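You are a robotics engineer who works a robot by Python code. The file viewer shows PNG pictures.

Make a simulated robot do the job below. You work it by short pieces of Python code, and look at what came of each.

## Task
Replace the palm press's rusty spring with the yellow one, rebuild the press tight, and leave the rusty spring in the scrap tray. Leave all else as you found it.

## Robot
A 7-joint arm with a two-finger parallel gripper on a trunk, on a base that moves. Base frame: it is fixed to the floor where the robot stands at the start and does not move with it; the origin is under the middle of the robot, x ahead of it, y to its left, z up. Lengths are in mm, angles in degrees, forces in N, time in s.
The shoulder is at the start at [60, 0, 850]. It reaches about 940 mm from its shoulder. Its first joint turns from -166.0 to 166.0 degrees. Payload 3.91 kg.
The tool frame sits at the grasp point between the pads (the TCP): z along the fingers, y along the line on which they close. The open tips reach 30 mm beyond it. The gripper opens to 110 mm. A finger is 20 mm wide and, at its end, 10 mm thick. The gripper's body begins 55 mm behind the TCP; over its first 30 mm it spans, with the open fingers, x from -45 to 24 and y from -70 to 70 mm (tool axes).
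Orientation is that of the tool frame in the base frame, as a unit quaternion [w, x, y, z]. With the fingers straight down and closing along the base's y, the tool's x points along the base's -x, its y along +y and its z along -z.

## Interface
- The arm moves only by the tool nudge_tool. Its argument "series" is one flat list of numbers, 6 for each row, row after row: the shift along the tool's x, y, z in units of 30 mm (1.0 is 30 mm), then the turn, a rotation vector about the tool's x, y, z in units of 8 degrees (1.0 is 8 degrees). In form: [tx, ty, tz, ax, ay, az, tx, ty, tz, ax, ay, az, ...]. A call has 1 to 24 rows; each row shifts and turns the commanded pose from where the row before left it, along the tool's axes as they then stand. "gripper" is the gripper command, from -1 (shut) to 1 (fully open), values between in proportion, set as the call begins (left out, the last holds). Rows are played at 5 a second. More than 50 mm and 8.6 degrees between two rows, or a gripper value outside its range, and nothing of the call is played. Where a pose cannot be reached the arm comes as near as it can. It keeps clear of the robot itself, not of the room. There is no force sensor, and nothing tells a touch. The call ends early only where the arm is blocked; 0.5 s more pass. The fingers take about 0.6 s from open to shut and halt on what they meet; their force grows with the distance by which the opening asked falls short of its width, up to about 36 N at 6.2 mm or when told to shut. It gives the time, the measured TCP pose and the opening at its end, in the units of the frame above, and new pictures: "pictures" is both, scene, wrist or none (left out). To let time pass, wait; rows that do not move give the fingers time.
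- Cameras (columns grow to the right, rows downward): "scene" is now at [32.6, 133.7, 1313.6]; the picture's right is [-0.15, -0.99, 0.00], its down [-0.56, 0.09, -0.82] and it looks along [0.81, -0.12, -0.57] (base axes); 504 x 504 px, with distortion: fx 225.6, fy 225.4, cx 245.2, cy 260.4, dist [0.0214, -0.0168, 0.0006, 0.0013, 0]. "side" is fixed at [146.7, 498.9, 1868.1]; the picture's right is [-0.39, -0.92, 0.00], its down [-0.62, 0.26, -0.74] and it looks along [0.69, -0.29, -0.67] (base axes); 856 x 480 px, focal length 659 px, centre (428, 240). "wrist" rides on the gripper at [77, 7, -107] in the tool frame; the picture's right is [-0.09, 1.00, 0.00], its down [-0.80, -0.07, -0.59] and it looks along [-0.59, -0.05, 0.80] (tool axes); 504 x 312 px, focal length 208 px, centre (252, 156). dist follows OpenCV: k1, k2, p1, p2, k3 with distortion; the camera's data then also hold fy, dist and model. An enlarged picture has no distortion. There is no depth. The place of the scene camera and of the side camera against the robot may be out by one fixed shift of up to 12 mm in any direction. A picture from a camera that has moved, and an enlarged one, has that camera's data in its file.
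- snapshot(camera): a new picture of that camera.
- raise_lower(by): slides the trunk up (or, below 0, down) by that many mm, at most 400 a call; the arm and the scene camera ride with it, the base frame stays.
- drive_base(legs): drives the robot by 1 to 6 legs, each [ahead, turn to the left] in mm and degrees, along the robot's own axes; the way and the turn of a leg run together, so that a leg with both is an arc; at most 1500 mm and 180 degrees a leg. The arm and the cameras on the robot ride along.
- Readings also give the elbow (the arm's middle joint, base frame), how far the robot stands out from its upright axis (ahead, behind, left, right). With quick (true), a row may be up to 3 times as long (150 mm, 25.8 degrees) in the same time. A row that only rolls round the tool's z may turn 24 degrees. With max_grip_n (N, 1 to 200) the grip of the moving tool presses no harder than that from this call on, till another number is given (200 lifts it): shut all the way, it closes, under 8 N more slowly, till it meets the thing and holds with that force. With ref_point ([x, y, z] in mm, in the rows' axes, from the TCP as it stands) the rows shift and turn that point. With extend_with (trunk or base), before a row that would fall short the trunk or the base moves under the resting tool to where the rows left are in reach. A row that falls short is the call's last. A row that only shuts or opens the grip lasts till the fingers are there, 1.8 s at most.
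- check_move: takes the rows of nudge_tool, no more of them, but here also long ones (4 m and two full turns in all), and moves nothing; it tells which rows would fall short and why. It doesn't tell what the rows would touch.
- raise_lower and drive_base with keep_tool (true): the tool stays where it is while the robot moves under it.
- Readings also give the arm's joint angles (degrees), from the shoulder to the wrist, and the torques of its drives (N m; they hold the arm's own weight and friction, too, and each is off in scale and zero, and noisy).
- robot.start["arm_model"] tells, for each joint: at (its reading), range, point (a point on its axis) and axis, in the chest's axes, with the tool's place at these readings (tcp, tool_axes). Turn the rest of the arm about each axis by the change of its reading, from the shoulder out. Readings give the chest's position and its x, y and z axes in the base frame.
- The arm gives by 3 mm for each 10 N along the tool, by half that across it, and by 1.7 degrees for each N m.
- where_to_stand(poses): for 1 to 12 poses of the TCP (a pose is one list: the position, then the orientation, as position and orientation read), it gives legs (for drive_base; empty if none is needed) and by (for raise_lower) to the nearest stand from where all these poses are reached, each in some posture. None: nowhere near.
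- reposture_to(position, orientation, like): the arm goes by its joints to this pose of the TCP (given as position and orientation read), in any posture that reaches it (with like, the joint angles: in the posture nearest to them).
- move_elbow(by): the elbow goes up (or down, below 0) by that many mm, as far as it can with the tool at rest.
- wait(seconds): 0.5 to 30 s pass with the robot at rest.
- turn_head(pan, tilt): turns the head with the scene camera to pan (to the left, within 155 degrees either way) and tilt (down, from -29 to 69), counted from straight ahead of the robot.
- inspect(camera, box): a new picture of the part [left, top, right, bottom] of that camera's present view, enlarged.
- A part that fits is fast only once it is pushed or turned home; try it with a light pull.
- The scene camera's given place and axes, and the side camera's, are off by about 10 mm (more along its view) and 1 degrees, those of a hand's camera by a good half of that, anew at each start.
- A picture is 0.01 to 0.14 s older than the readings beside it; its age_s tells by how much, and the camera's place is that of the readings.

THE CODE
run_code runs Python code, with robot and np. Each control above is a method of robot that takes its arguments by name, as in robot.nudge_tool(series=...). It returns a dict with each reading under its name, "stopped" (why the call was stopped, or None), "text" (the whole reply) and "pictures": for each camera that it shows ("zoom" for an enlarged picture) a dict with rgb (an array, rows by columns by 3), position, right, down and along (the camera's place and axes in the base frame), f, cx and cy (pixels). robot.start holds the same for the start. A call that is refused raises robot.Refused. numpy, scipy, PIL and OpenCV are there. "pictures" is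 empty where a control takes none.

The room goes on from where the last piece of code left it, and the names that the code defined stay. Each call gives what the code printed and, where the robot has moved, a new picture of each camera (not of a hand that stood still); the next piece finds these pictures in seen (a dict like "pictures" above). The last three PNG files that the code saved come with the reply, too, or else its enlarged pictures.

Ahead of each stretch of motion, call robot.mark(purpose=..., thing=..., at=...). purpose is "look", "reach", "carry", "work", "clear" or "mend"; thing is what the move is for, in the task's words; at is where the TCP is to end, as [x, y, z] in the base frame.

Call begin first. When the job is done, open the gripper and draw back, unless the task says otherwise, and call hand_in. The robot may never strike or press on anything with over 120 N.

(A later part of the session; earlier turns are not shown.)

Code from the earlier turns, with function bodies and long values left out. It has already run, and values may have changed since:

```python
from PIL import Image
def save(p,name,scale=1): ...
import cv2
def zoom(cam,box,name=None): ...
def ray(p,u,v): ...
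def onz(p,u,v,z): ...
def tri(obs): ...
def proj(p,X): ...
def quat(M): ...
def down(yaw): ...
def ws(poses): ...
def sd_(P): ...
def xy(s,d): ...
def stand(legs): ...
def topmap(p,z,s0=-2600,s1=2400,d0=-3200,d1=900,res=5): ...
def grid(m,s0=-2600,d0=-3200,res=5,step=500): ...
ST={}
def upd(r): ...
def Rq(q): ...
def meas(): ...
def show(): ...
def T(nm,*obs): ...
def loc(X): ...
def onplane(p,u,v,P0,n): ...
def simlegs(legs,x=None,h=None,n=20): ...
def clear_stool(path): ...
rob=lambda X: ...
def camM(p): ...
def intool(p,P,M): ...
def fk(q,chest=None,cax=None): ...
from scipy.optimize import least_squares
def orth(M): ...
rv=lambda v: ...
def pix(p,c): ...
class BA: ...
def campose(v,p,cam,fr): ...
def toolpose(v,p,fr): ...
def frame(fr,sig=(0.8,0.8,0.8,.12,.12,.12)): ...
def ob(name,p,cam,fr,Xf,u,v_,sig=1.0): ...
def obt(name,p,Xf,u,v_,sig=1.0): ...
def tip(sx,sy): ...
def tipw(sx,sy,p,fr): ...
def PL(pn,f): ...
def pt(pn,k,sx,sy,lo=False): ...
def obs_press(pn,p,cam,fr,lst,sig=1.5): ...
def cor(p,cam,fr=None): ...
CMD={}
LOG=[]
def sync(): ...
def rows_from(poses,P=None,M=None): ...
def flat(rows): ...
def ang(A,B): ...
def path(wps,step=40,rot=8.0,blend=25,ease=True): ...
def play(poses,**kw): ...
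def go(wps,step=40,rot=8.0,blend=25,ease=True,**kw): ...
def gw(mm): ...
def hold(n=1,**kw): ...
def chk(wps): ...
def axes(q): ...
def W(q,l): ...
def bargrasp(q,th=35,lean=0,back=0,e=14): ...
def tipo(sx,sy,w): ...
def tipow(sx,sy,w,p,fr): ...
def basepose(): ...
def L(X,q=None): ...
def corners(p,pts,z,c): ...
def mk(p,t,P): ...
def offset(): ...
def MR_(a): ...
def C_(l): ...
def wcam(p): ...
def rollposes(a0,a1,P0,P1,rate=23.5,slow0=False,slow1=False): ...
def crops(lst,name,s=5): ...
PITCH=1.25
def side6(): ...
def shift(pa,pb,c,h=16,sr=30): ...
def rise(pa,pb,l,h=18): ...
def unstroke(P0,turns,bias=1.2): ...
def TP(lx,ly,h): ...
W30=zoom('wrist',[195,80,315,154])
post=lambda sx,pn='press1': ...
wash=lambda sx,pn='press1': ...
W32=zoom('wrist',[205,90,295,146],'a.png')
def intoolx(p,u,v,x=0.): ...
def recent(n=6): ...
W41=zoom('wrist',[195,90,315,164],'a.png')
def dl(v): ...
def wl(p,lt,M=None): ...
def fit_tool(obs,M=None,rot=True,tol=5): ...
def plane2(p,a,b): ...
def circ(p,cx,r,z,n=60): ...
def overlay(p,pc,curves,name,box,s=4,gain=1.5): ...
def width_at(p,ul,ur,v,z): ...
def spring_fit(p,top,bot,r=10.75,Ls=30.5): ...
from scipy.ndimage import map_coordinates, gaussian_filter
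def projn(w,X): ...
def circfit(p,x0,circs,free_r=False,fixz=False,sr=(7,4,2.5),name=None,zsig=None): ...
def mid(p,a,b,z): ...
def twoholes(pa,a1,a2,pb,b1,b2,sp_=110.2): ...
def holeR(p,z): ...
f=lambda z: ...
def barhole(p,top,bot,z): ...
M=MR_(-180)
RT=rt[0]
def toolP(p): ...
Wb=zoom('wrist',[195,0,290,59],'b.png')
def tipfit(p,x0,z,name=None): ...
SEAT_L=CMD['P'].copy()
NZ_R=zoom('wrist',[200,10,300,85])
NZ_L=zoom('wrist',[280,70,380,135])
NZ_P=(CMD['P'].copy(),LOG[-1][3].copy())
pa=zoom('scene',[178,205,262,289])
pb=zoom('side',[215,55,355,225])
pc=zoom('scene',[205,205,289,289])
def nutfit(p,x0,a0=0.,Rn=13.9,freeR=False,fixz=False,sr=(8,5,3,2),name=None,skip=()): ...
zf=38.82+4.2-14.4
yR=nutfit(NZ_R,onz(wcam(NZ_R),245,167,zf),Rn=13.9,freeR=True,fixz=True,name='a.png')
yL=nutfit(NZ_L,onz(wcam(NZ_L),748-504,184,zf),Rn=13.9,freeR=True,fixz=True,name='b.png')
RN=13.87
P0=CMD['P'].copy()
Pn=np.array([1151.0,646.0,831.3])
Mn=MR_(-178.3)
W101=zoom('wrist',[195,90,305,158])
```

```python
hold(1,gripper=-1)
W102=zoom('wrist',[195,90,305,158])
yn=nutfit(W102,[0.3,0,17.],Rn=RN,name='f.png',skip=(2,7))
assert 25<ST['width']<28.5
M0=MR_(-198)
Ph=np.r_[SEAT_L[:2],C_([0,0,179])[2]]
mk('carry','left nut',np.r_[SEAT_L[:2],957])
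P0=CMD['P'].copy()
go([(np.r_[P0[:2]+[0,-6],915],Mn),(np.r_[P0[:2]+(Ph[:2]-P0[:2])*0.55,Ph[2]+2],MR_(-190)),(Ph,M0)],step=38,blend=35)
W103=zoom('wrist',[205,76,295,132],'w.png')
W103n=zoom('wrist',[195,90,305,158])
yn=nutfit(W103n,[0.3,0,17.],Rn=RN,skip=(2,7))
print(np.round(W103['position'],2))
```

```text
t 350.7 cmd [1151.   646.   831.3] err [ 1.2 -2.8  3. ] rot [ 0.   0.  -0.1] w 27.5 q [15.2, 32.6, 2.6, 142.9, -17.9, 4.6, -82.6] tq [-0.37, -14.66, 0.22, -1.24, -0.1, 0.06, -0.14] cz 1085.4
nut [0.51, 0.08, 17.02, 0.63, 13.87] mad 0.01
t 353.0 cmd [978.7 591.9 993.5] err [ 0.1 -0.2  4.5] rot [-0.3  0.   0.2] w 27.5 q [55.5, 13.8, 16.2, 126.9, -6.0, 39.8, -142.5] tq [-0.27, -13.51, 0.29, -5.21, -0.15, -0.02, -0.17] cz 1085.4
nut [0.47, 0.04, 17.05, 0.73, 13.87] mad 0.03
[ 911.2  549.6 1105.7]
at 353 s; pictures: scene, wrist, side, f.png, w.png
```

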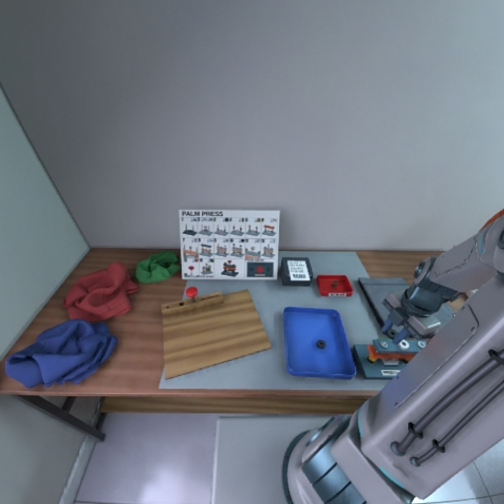

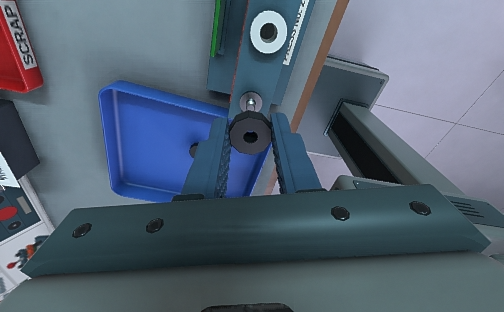

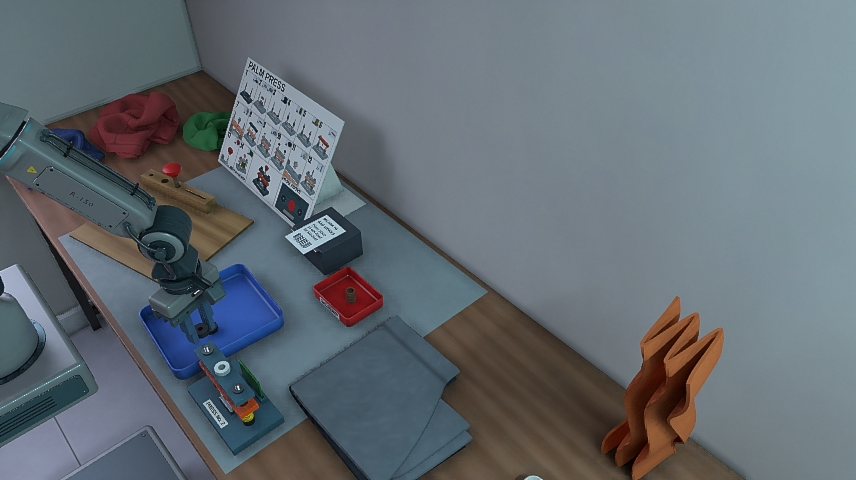

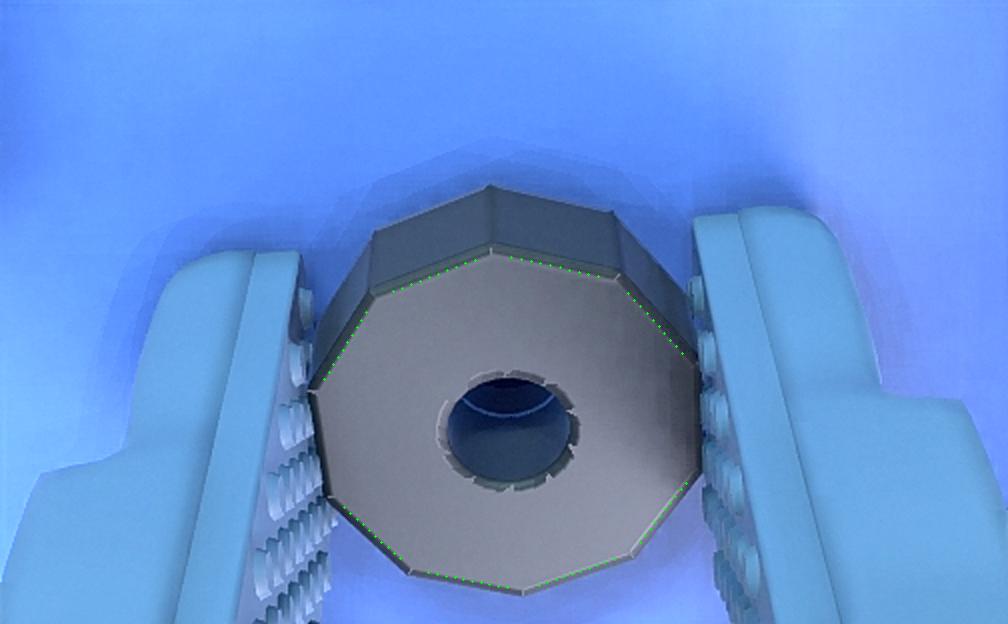

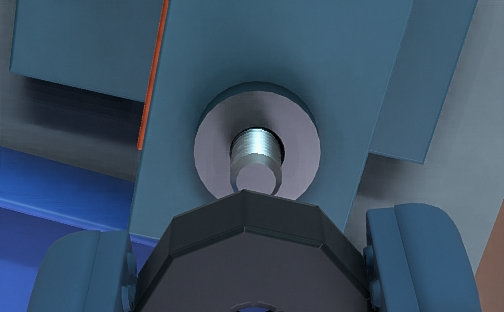

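```python
xa,_=circfit(W103,onz(wcam(W103),257,150,77.3),[(10.0,0,-130,130)],sr=(4,2.5),name='a.png')
zt=xa[2]-11.1
t,_=circfit(W103,onz(wcam(W103),256,182,zt),[(RT,0,-105,105)],fixz=True,sr=(4,2.5),name='f.png')
print('tip z by pose',15.6+W103['position'][2]-W32['position'][2])
print('washer-tip',xa[:2]-t[:2],'tip-nut',t[:2]-yn[:2])
```

```text
circ [-0.38, 0.96, 75.81] r [10.0] mad 0.09
circ [-0.35, 0.66, 64.71] r [2.96] mad 0.24
tip z by pose 66.20000000000005
washer-tip [-0.   0.3] tip-nut [-0.8  0.6]
at 353 s; pictures: a.png, f.png
```

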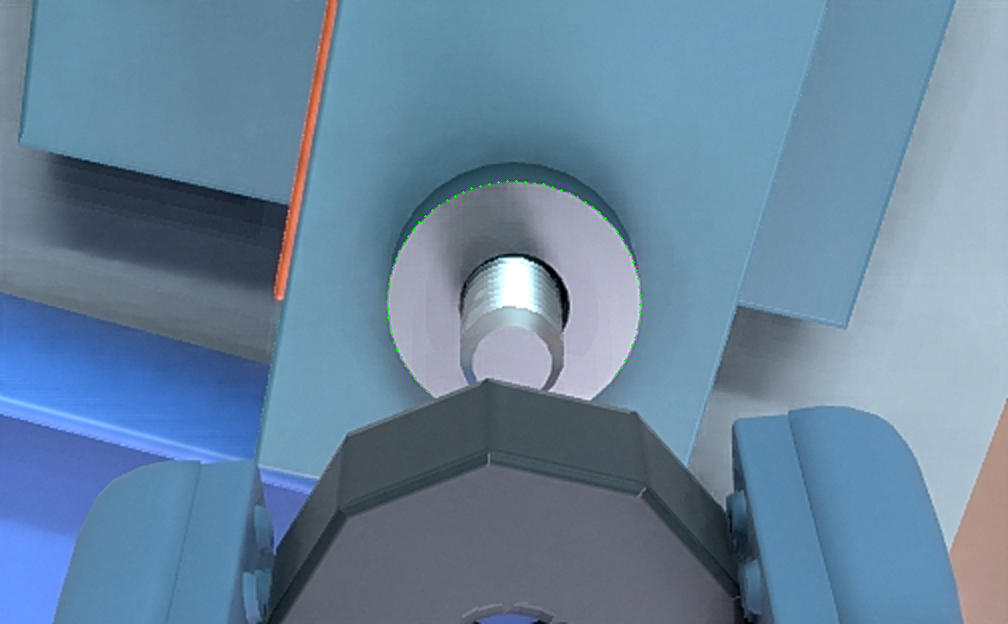

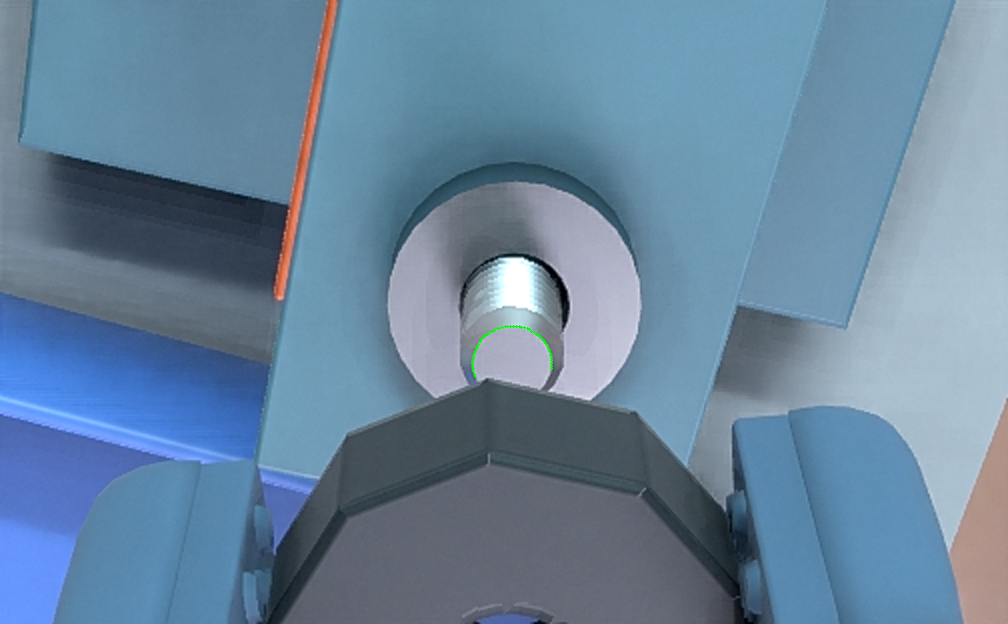

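```python
P0=CMD['P'].copy()
P=P0+M0@np.array([-1.1,0.65,30.8])
play([(P0+(P-P0)*f,M0) for f in (0.35,0.7,0.92,1.0)])
W104=zoom('wrist',[205,84,295,140],'w.png')
z=76.4-(W103['position'][2]-W104['position'][2]); print(z, 76.4-30.8)
xb,_=circfit(W104,[0,0.3,z],[(10.0,0,-45,45)],fixz=True,sr=(8,4,2.5),name='a.png')
```

```text
t 354.0 cmd [979.2 593.1 962.7] err [ 1.8 -0.1  3.2] rot [-0.1  0.1 -0.1] w 27.5 q [54.4, 17.4, 15.2, 128.8, -8.1, 34.5, -140.4] tq [-0.83, -13.96, 0.4, -5.09, -0.19, -0.06, -0.18] cz 1085.4
43.900000000000006 45.60000000000001
circ [-0.32, 2.63, 43.9] r [10.0] mad 0.56
at 354 s; pictures: scene, wrist, side, w.png, a.png
```

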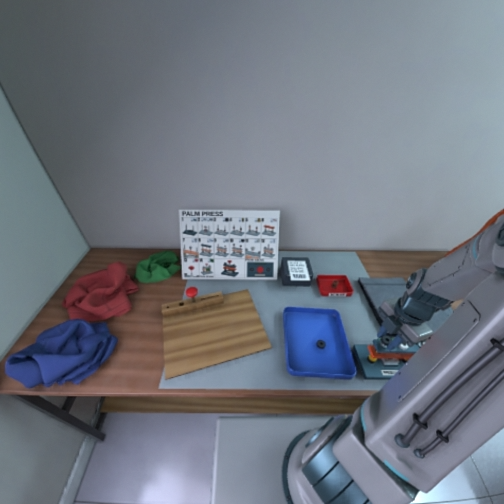

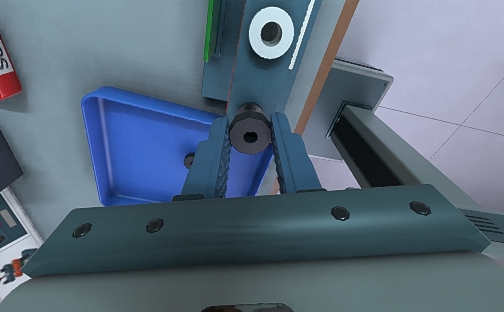

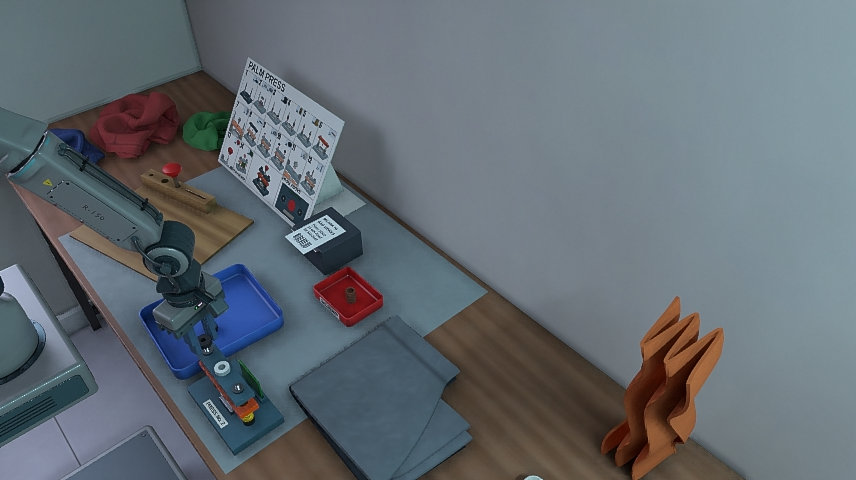

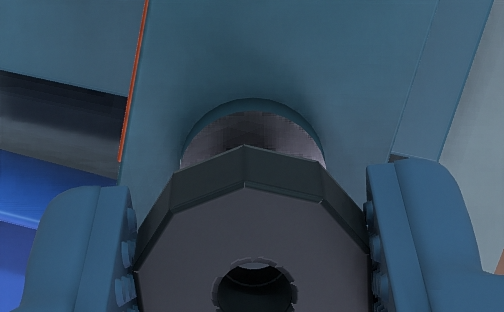

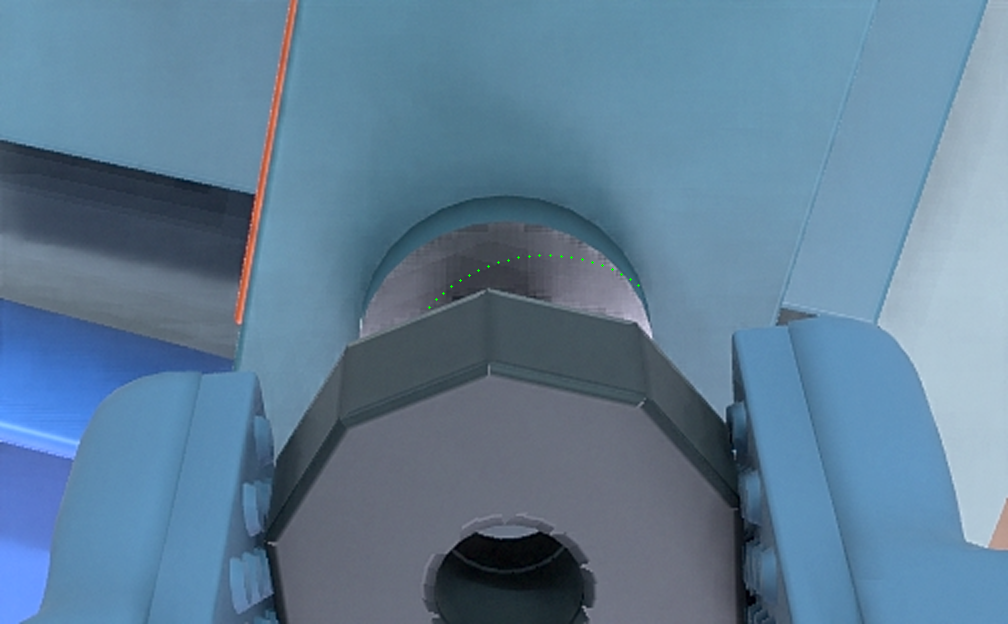

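```python
for z in (44,45,46):
    e=onz(wcam(W104),252,111.5,z)
    xb,_=circfit(W104,[e[0]-10,0.2,z],[(10.0,0,-85,85)],fixz=True,sr=(4,2.5),name='a.png')
xb,_=circfit(W104,xb,[(10.0,0,-85,85)],sr=(2.5,))
# bar-edge width as a depth gauge
def edgew(p,rows,guess):
    im=gaussian_filter(p['rgb'].astype(float).sum(2),0.8); out=[]
    return out
Wg=zoom('wrist',[222,2,322,64],'b.png')
print(np.round(W104['position'],2))
xg,rg=circfit(Wg,onz(wcam(Wg),245,155,41),[(13.07,0,0,356)],sr=(12,7,4,2.5),name='b.png')
xg0,rg0=circfit(Wb,onz(wcam(Wb),245,152,68),[(13.07,0,0,356)],sr=(7,4,2.5))
```

```text
circ [2.19, 0.21, 44.0] r [10.0] mad 0.17
circ [1.8, 0.19, 45.0] r [10.0] mad 0.18
circ [1.41, 0.16, 46.0] r [10.0] mad 0.24
circ [2.04, 0.21, 44.38] r [10.0] mad 0.13
[ 915.   552.9 1073.2]
circ [54.69, 17.45, 40.56] r [13.07] mad 0.23
circ [56.38, -0.83, 68.81] r [13.07] mad 0.24
at 354 s; pictures: a.png, b.png
```

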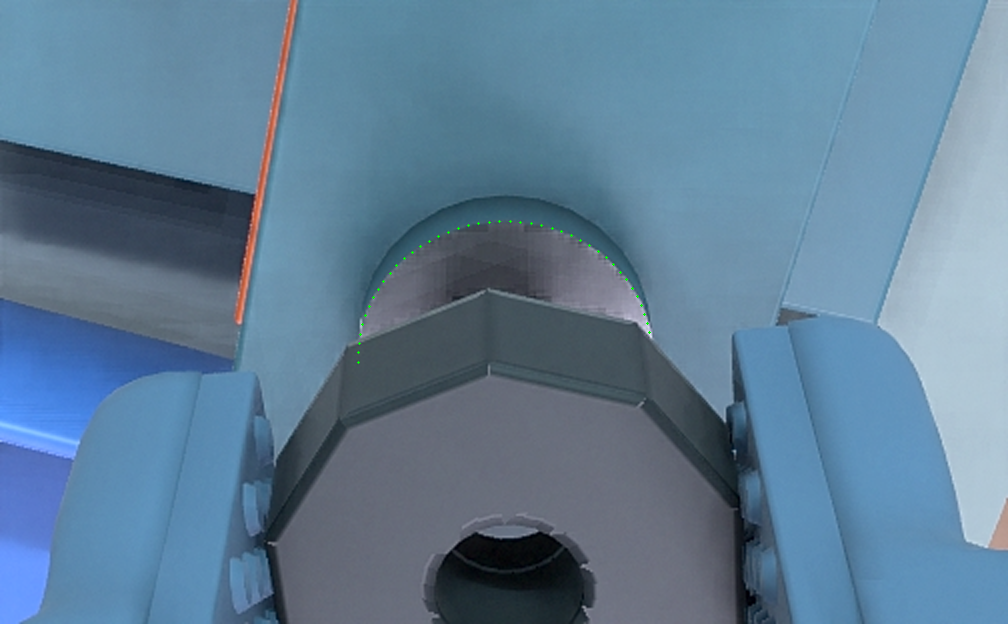

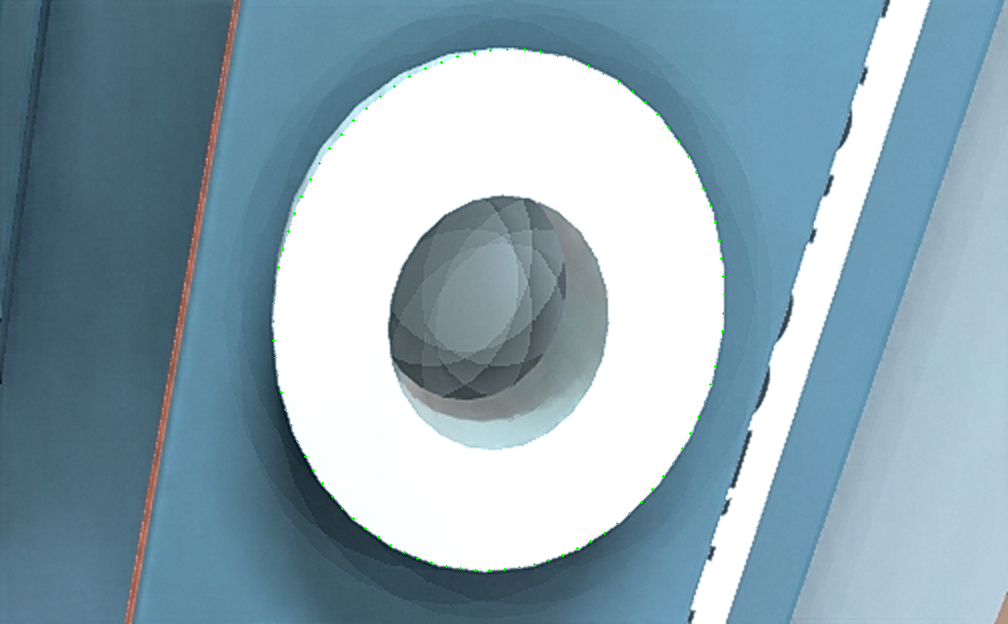

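```python
P1=CMD['P']+M0@np.array([1.15,-0.1,0])
play([(P1-[0,0,dd],M0) for dd in (0.3,1.5,3.5,6,8.5)])
W105=zoom('wrist',[205,84,295,140],'w.png')
W105n=zoom('wrist',[195,90,305,158])
yn=nutfit(W105n,[0.3,0,17.],Rn=RN,skip=(2,7))
Wg=zoom('wrist',[222,2,322,64])
xg2,rg=circfit(Wg,xg+[-1.2,0,-8],[(13.07,0,0,356)],sr=(14,7,4,2.5),name='b.png')
print(xg2-xg, np.round(W105['position'],2))
```

```text
t 355.3 cmd [978.3 592.4 954.2] err [ 1.3 -1.   2.8] rot [-0.1  0.1  0. ] w 27.5 q [54.1, 18.5, 14.9, 128.9, -8.7, 33.3, -140.0] tq [-0.09, -13.7, 0.36, -4.06, 0.02, 0.07, -0.24] cz 1085.4
nut [0.51, 0.04, 17.09, 0.93, 13.87] mad 0.01
circ [53.12, 17.57, 32.74] r [13.07] mad 0.19
[-1.6  0.1 -7.8] [ 913.6  551.3 1065.9]
at 355 s; pictures: scene, wrist, side, w.png, b.png
```

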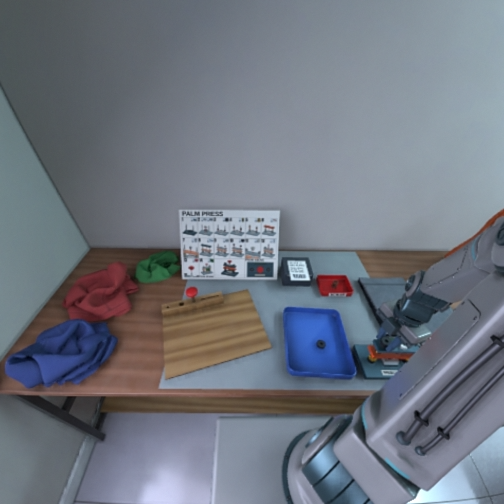

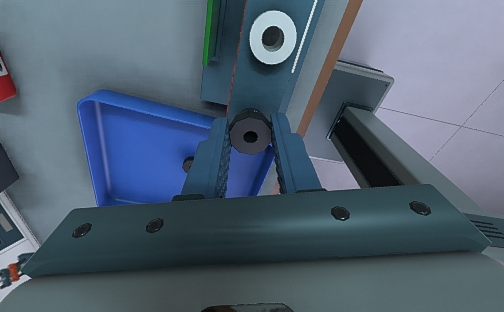

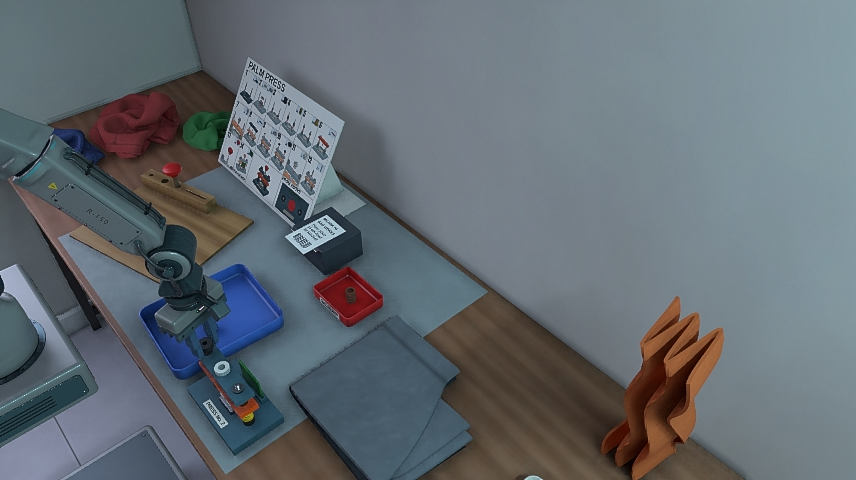

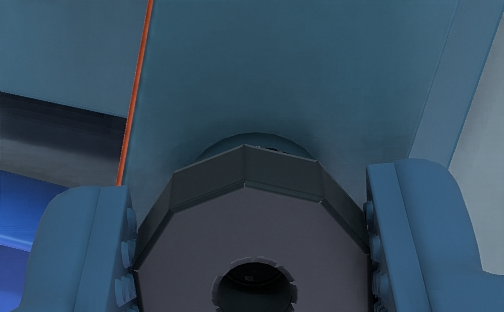

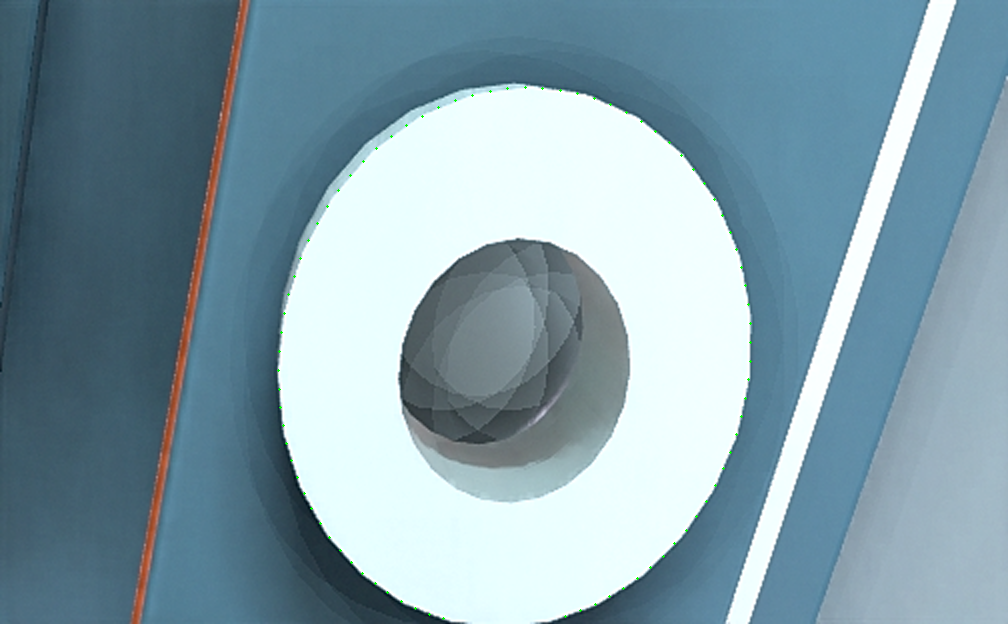

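```python
XG0=xg2.copy(); Z0=CMD['P'][2]
CL=np.array([978.4,592.2])
mk('work','left nut',np.r_[CL,949])
P0=CMD['P'].copy()
ps=rollposes(-198,162,P0-[0,0,0.9],np.r_[CL,Z0-1.0-PITCH],slow0=True)
play(ps)
def gauge(g0,name=None):
    Wg=zoom('wrist',[222,2,322,72]); Wn=zoom('wrist',[195,90,305,158])
    xg,_=circfit(Wg,g0,[(13.07,0,0,356)],sr=(14,7,4,2.5),name=name)
    yn=nutfit(Wn,[0.3,0,17.],Rn=RN,skip=(2,7),sr=(12,8,5,3,2),name='f.png')
    print('bush top - nut top',(xg[2]-yn[2]).round(2))
    return xg,yn
print('before',XG0[2]-yn[2])
xg3,yn3=gauge(XG0+[0,0,-1.2],'b.png')
```

```text
t 359.3 cmd [978.4 592.2 952. ] err [1.5 0.2 4.7] rot [-0.   0.1 -0.2] w 27.4 q [-15.2, 38.3, -69.5, 128.8, 50.7, 48.6, 164.5] tq [-0.46, -12.51, -5.8, -4.74, -0.21, 0.18, -0.12] cz 1085.3
before 15.648912865948159
circ [53.15, 17.54, 31.39] r [13.07] mad 0.2
nut [0.43, 0.04, 17.26, 1.09, 13.87] mad 0.01
bush top - nut top 14.13
at 359 s; pictures: scene, wrist, side, b.png, f.png
```

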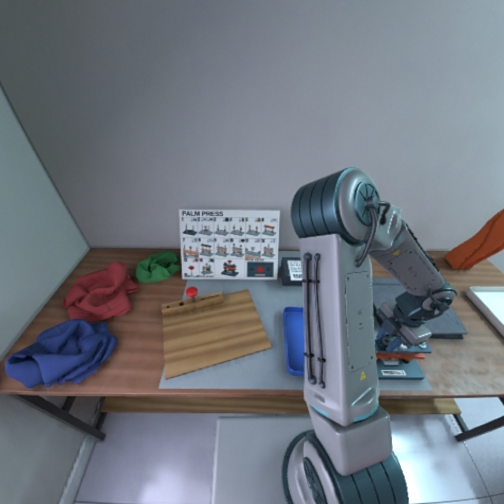

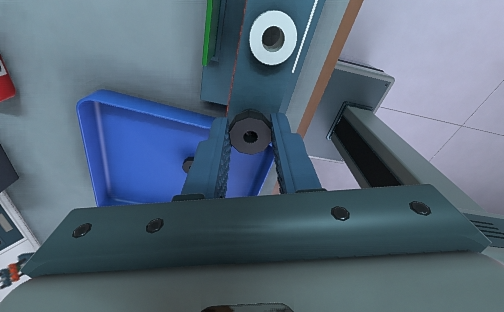

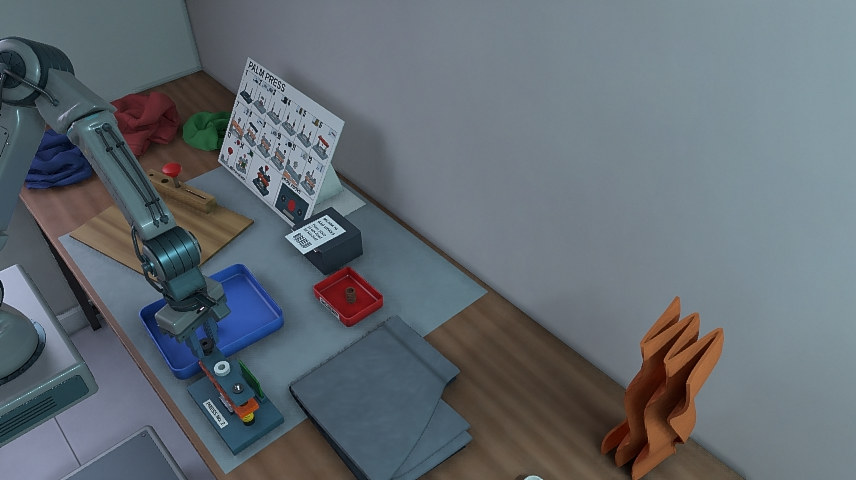

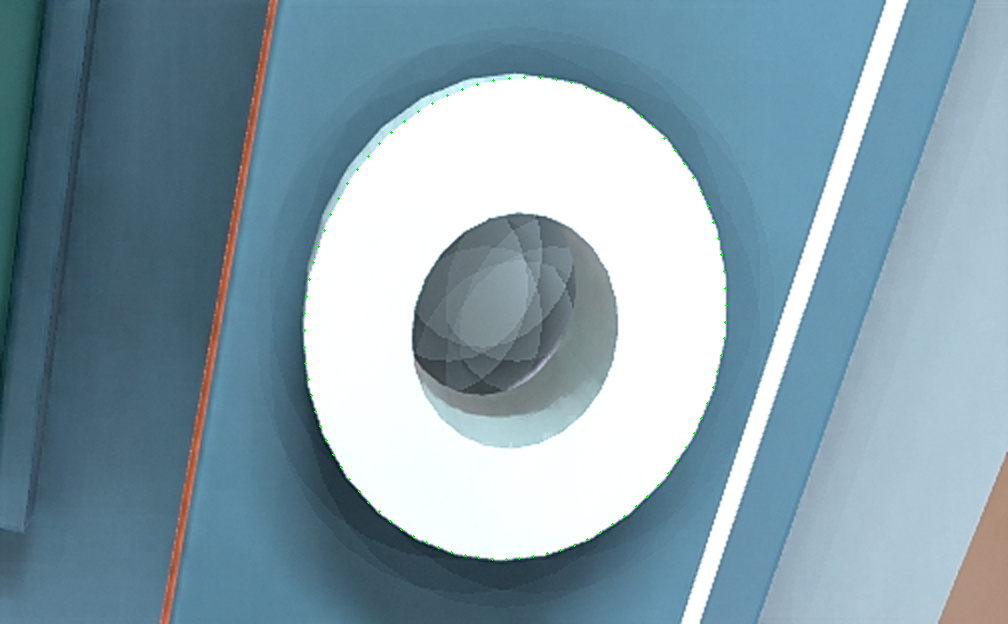

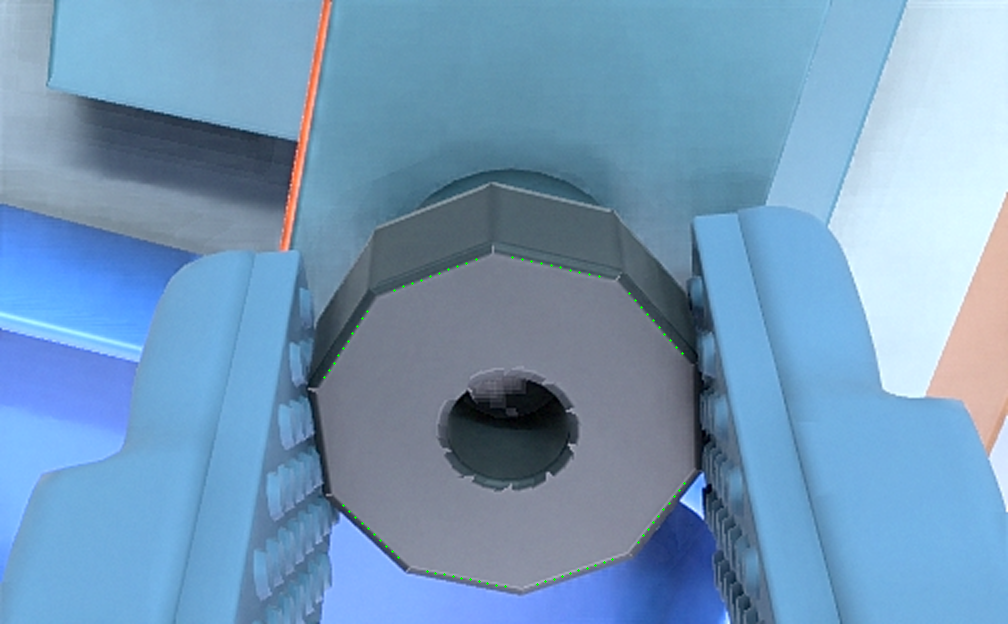

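```python
def restroke(C,zg,a1=162,dz=None,push=0.3,a0=162):
    hold(1,gripper=gw(36))
    play(rollposes(a0,-198,CMD['P'],np.r_[C,zg]))
    hold(1,gripper=-1)
    dz=PITCH*(a1+198)/360 if dz is None else dz
    play(rollposes(-198,a1,CMD['P'],np.r_[C,zg-dz-push]))
restroke(CL,952.4)
xg4,yn4=gauge(xg3+[0,0,-1.2])
assert abs(yn4[3])<4 and 12.3<xg4[2]-yn4[2]<13.5
restroke(CL,951.2)
xg5,yn5=gauge(xg4+[0,0,-1.2],'b.png')
```

```text
t 359.9 cmd [978.4 592.2 952. ] err [1.5 0.2 4.7] rot [-0.2  0.2 -0.2] w 36.6 q [-15.2, 38.3, -69.5, 128.8, 50.7, 48.6, 164.6] tq [-0.35, -12.72, -5.22, -3.81, -0.04, -0.05, -0.2] cz 1085.3
t 363.8 cmd [978.4 592.2 952.4] err [1.  0.1 3.5] rot [0.1 0.  0.1] w 36.6 q [54.3, 18.9, 15.1, 128.8, -8.9, 33.4, -139.7] tq [-0.61, -13.39, 0.25, -4.89, -0.06, 0.09, -0.1] cz 1085.3
t 364.3 cmd [978.4 592.2 952.4] err [1.  0.2 3.6] rot [ 0.3 -0.  -0.2] w 27.1 q [54.3, 18.9, 15.1, 128.7, -8.9, 33.4, -139.7] tq [-0.23, -14.07, 0.83, -5.22, 0.02, -0.01, -0.04] cz 1085.3
t 368.3 cmd [978.4 592.2 950.9] err [ 0.5 -0.6  4. ] rot [ 0.3 -0.1 -0.2] w 27.1 q [-15.1, 39.1, -69.5, 128.7, 51.4, 49.0, 164.0] tq [-0.98, -13.13, -5.25, -4.35, -0.05, 0.1, -0.01] cz 1085.5
circ [53.13, 17.57, 28.81] r [13.07] mad 0.24
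nut [0.3, 0.04, 16.23, 1.29, 13.87] mad 0.01
bush top - nut top 12.58
t 368.8 cmd [978.4 592.2 950.9] err [ 0.7 -0.7  3.9] rot [ 0.3 -0.  -0.3] w 36.4 q [-15.1, 39.1, -69.5, 128.7, 51.4, 49.0, 164.1] tq [0.21, -13.04, -5.34, -3.77, -0.04, -0.07, -0.18] cz 1085.5
t 372.6 cmd [978.4 592.2 951.2] err [ 1.7 -0.4  1.5] rot [ 0.2  0.1 -0.2] w 36.4 q [54.4, 19.2, 15.3, 128.9, -9.5, 33.0, -139.2] tq [-0.54, -13.21, 0.89, -4.64, 0.03, -0.02, -0.18] cz 1085.5
t 373.6 cmd [978.4 592.2 951.2] err [ 1.8 -0.6  1.5] rot [ 0.2  0.1 -0.2] w 27.0 q [54.4, 19.1, 15.3, 128.9, -9.4, 33.0, -139.2] tq [-0.13, -14.42, 0.32, -5.06, -0.11, 0.13, -0.14] cz 1085.4
t 377.5 cmd [978.4 592.2 949.7] err [1.3 0.6 3.5] rot [ 0.3 -0.  -0.2] w 27.0 q [-14.8, 39.3, -69.1, 128.9, 51.9, 48.6, 163.6] tq [-0.23, -12.89, -7.11, -5.62, -0.03, -0.53, -0.1] cz 1086.4
circ [53.44, 17.58, 27.09] r [13.07] mad 0.2
nut [0.68, 0.04, 15.59, 1.73, 13.87] mad 0.01
bush top - nut top 11.5
at 377 s; pictures: scene, wrist, side, b.png, f.png
```

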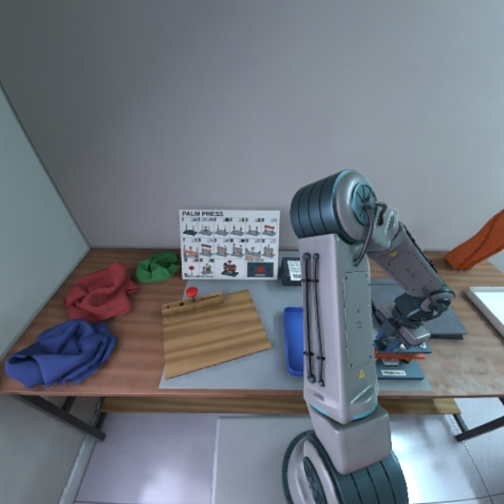

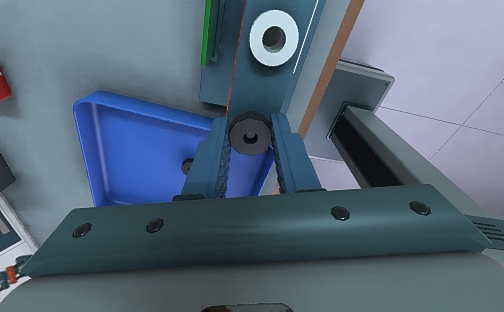

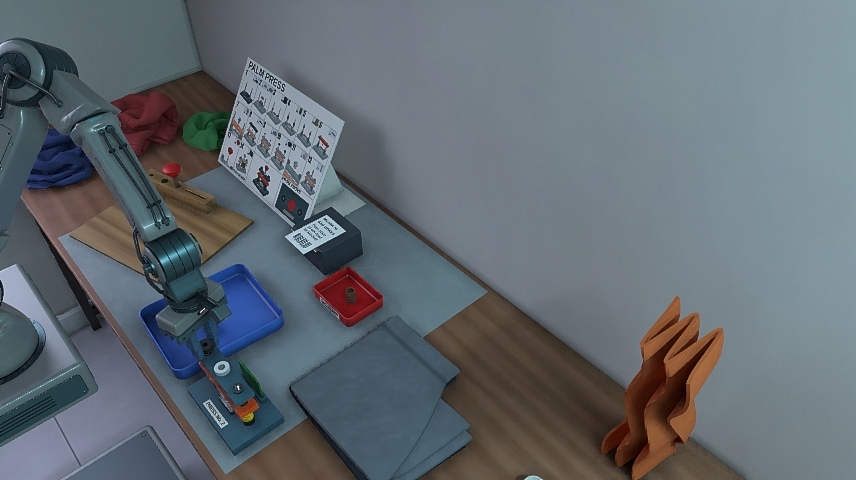

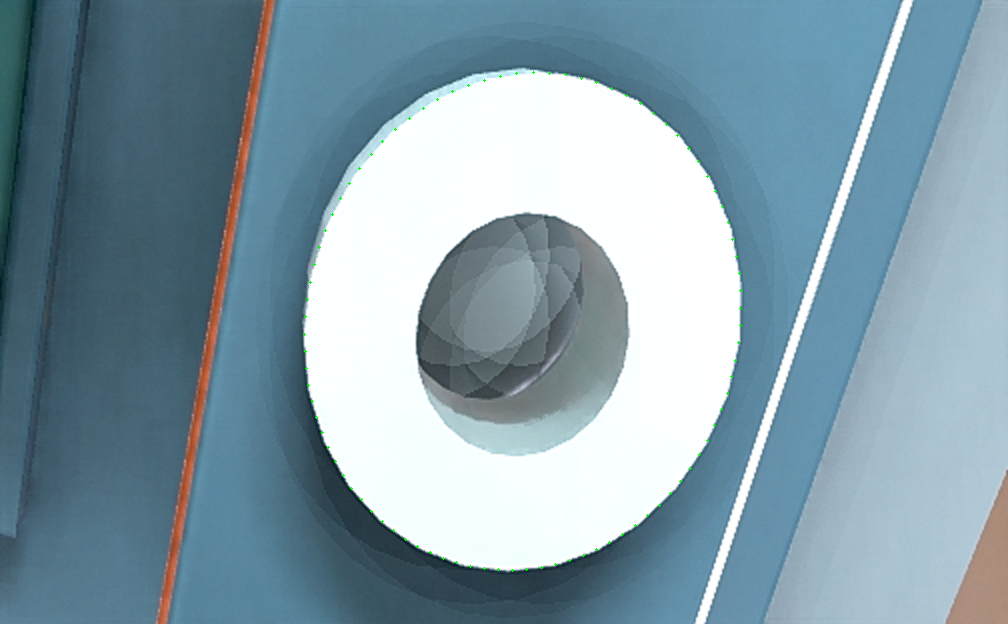

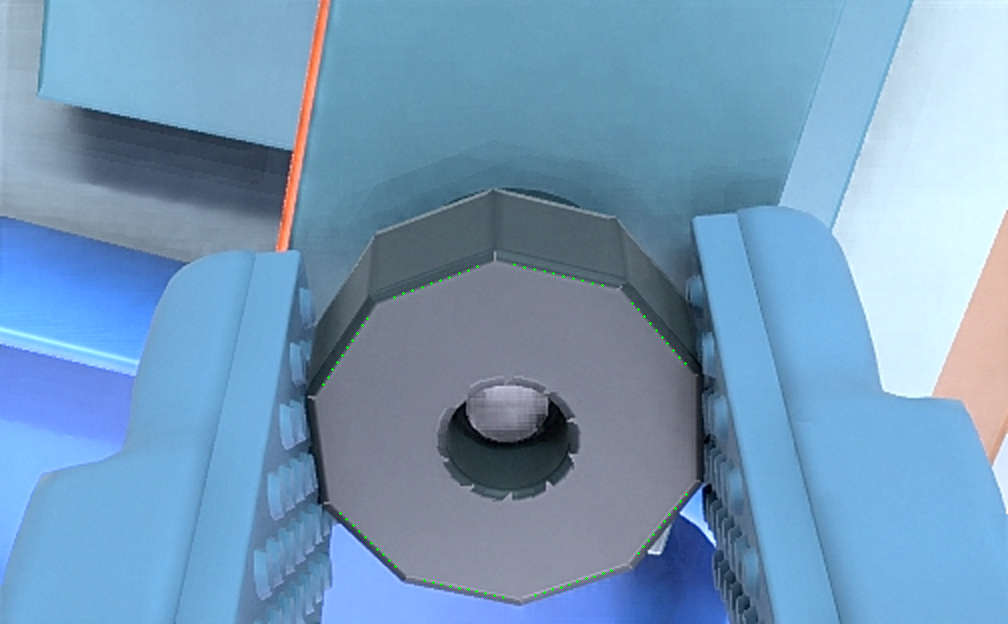

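```python
ims=[]
for nm in ('W25','W26','W27','W28','W29','W36','W37','W38','W39','W40'):
    p=globals()[nm]; a=cv2.resize(np.clip(255*(p['rgb']/255.*1.5)**0.8,0,255).astype(np.uint8),(504,312)); a=np.ascontiguousarray(a)
    cv2.putText(a,nm,(5,20),0,0.7,(255,255,0),2); ims.append(a); print(nm,np.round(p['position'],1),p['f'])
Image.fromarray(np.vstack([np.hstack(ims[i:i+2]) for i in (0,2,4)])).save('a.png')
Image.fromarray(np.vstack([np.hstack(ims[i:i+2]) for i in (6,8)])).save('b.png')
```

```text
W25 [ 899.6  597.9 1062.4] 871.5
W26 [ 911.5  550.6 1062.5] 871.5
W27 [ 910.8  549.  1069.4] 871.5
W28 [1073.1  624.7  956.5] 871.5
W29 [1074.2  626.2  946.1] 871.5
W36 [ 806.3  515.9 1090.1] 1156.1
W37 [ 808.1  513.4 1060.3] 871.5
W38 [ 808.7  514.8 1061. ] 871.5
W39 [ 809.1  514.7 1068.9] 871.5
W40 [1055.2  566.9  941.8] 871.5
at 377 s; pictures: a.png, b.png
```

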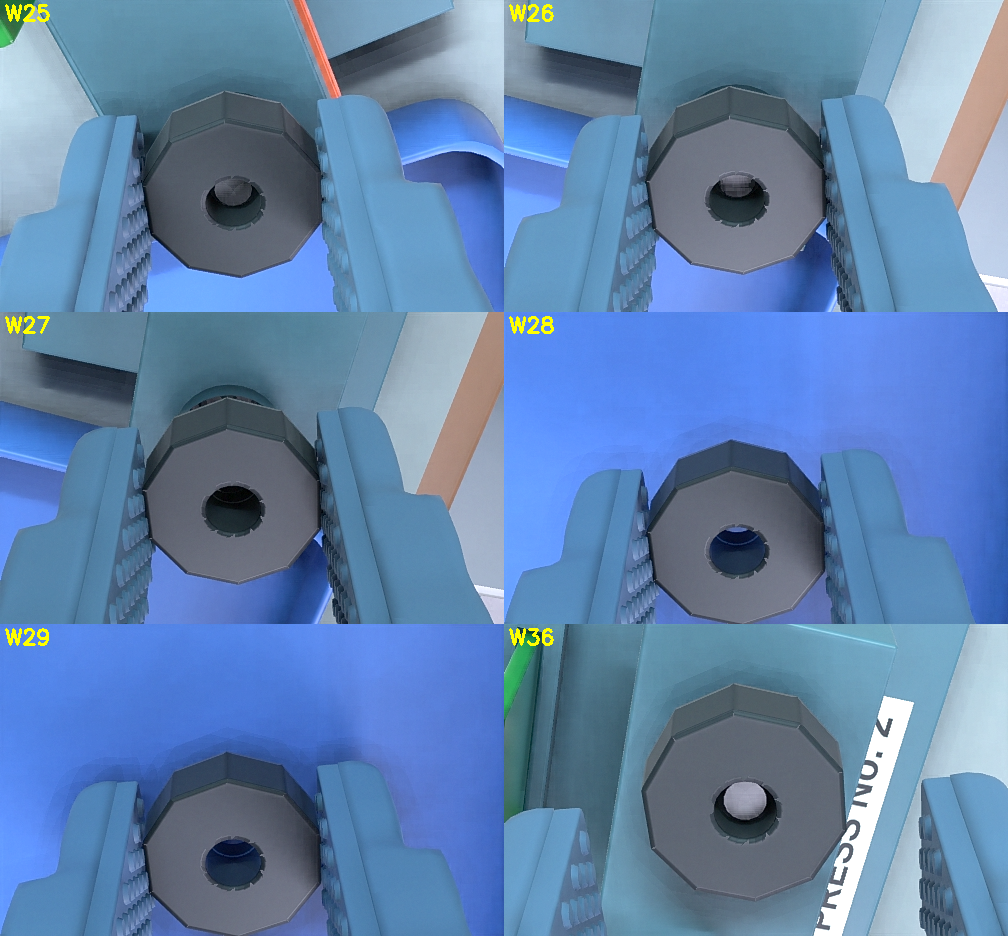

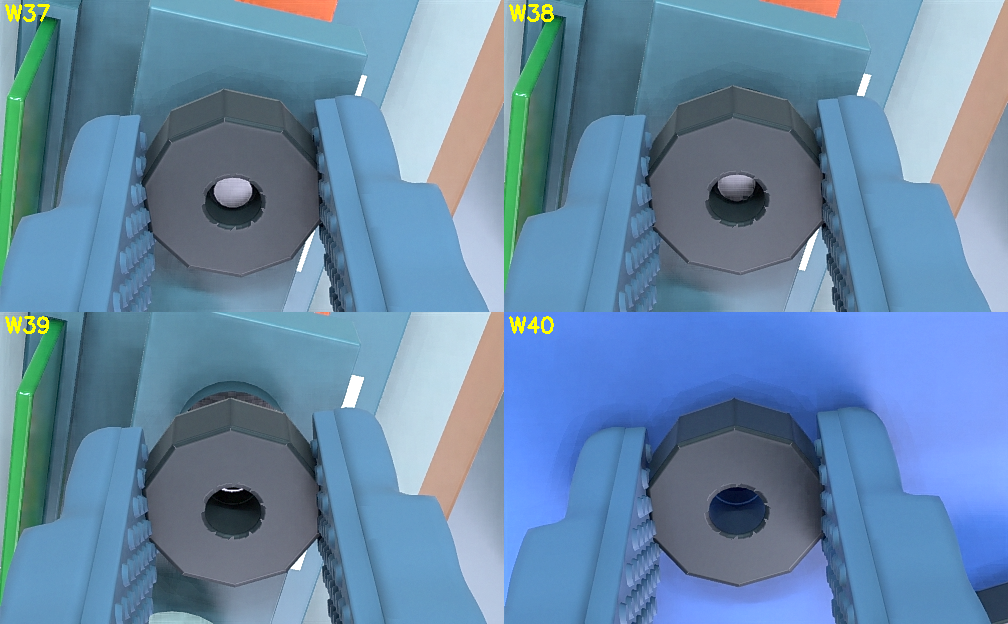

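```python
def tipdepth(p,x0=(0.3,0,17.),skip=(2,7),name=None,d0=4.0):
    yn=nutfit(p,list(x0),Rn=RN,skip=skip,sr=(12,8,5,3,2))
    w=wcam(p); im=gaussian_filter(p['rgb'][...,0].astype(float),0.6)
    t=np.radians(np.arange(125,236,5.)); ds=np.arange(1.5,9,0.05); sc=[]
    for d in ds:
        def ring(r): 
            q=projn(w,np.stack([yn[0]+r*np.cos(t),yn[1]+r*np.sin(t),yn[2]+d+0*t],1)); return map_coordinates(im,[q[:,1],q[:,0]],order=1,mode='nearest')
        sc.append((ring(RT-0.15)-ring(RT+0.15)).mean())
    d=ds[int(np.argmax(sc))]; print('  tip depth',round(d,2),'score',round(max(sc),1)); return d,yn
for nm in ('W25','W26','W37','W38'):
    print(nm); tipdepth(globals()[nm])
print('now'); Wn=zoom('wrist',[195,90,305,158]); tipdepth(Wn,(0.6,0,15.6))
```

```text
W25
nut [-0.64, 0.06, 17.35, 0.21, 13.87] mad 0.21
  tip depth 4.35 score 16.9
W26
nut [-0.04, 0.02, 17.47, 1.01, 13.87] mad 0.04
  tip depth 5.85 score 16.4
W37
nut [-0.23, 0.04, 16.96, -0.02, 13.87] mad 0.02
  tip depth 3.45 score 41.9
W38
nut [0.39, 0.03, 16.78, 3.03, 13.87] mad 0.01
  tip depth 4.7 score 16.3
now
nut [0.69, 0.04, 15.57, 1.7, 13.87] mad 0.01
  tip depth 4.7 score 26.7
at 377 s; pictures: 605_zoom.png
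```

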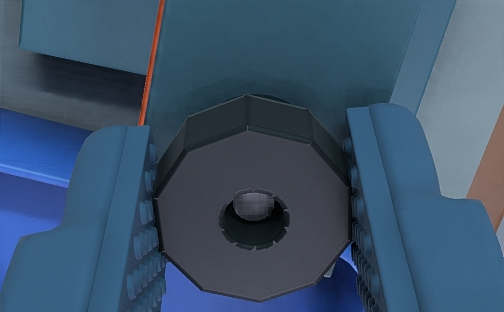

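```python
def feel(C,zg,a_first,step=30,amax=162,thr=0.2):
    a=a_first
    while True:
        tq=ST['joint torques'][6]; er=LOG[-1][4][2]
        if tq>thr or er>0.7 or a>=amax: break
        b=min(a+step,amax)
        z=zg-PITCH*(b+198)/360-0.2
        P0=CMD['P'].copy(); P1=np.r_[C,z]
        play([(P0+(P1-P0)*f,MR_(a+(b-a)*f)) for f in (0.5,1.0)])
        a=b
    return a
restroke(CL,950.8,a1=-48,push=0.2)
aL=feel(CL,950.8,-48)
print(aL)
Wn=zoom('wrist',[195,90,305,158],'w.png'); tipdepth(Wn,(0.5,0,16.5))
```

```text
t 378.7 cmd [978.4 592.2 949.7] err [1.3 0.5 3.2] rot [ 0.3 -0.  -0.3] w 36.4 q [-14.9, 39.3, -69.1, 128.9, 51.9, 48.6, 163.8] tq [0.01, -12.97, -4.92, -3.43, 0.05, -0.01, -0.24] cz 1086.3
t 382.6 cmd [978.4 592.2 950.8] err [ 2.  -0.9  2.5] rot [ 0.2  0.1 -0.2] w 36.4 q [54.9, 19.3, 15.8, 128.8, -9.7, 33.1, -139.0] tq [-0.29, -13.62, 0.72, -4.75, -0.05, -0.01, -0.23] cz 1086.4
t 383.1 cmd [978.4 592.2 950.8] err [ 1.9 -1.   2.4] rot [0.2 0.1 0. ] w 27.2 q [54.9, 19.3, 15.8, 128.8, -9.7, 33.1, -139.1] tq [-0.61, -14.07, 1.32, -4.74, 0.02, -0.04, -0.15] cz 1086.3
t 385.1 cmd [978.4 592.2 950.1] err [ 0.5 -0.9  3.5] rot [-0.4  0.  -0.5] w 27.2 q [24.9, 19.5, -18.4, 129.1, 11.4, 32.4, -8.8] tq [0.48, -13.0, -1.62, -2.45, -0.45, 1.03, -0.22] cz 1086.4
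t 386.1 cmd [978.4 592.2 950. ] err [ 0.2 -0.8  3.5] rot [-0.2  0.3 -0.4] w 27.2 q [18.5, 20.4, -25.6, 129.0, 15.8, 33.2, 17.3] tq [-0.65, -13.45, -1.5, -2.97, -0.07, 0.73, -0.17] cz 1086.4
t 386.9 cmd [978.4 592.2 949.9] err [ 0.1 -0.4  3.5] rot [-0.1  0.2 -0.5] w 27.2 q [10.7, 22.0, -34.7, 128.9, 21.8, 34.4, 41.6] tq [-0.79, -12.36, -1.11, -4.04, 0.15, 0.55, -0.18] cz 1084.8
t 387.6 cmd [978.4 592.2 949.8] err [-0.1  0.4  4.2] rot [ 0.1  0.3 -0.3] w 27.2 q [4.5, 24.0, -42.0, 128.9, 27.0, 35.9, 66.6] tq [-1.69, -11.99, -1.23, -2.76, 0.22, 0.76, -0.07] cz 1084.8
t 388.4 cmd [978.4 592.2 949.7] err [0.1 0.7 4.2] rot [-0.2  0.2 -0.4] w 27.2 q [-1.2, 26.4, -49.3, 128.9, 33.1, 37.8, 90.9] tq [-0.66, -12.18, -2.12, -4.01, 0.13, 0.56, -0.11] cz 1084.7
t 389.2 cmd [978.4 592.2 949.6] err [-0.5 -0.7  3.1] rot [-0.   0.2 -0.3] w 27.2 q [-6.5, 29.8, -56.4, 128.9, 39.3, 40.5, 115.0] tq [0.03, -12.57, -3.05, -4.18, 0.01, 0.29, -0.1] cz 1084.8
t 390.1 cmd [978.4 592.2 949.5] err [-0.2 -0.7  3.1] rot [ 0.2 -0.  -0.6] w 27.2 q [-11.2, 34.2, -63.2, 128.9, 45.8, 44.2, 139.4] tq [-0.59, -12.11, -3.85, -3.73, 0.14, 0.13, -0.09] cz 1084.9
t 390.8 cmd [978.4 592.2 949.3] err [ 1.  -0.3  4.1] rot [ 0.1 -0.1 -0.1] w 27.2 q [-14.8, 39.1, -69.2, 128.9, 51.7, 48.6, 163.6] tq [0.85, -12.04, -5.17, -2.69, -0.45, 0.19, 0.04] cz 1084.8
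162
nut [0.54, 0.03, 16.75, 2.87, 13.87] mad 0.01
  tip depth 3.5 score 42.9
at 391 s; pictures: scene, wrist, side, w.png
```

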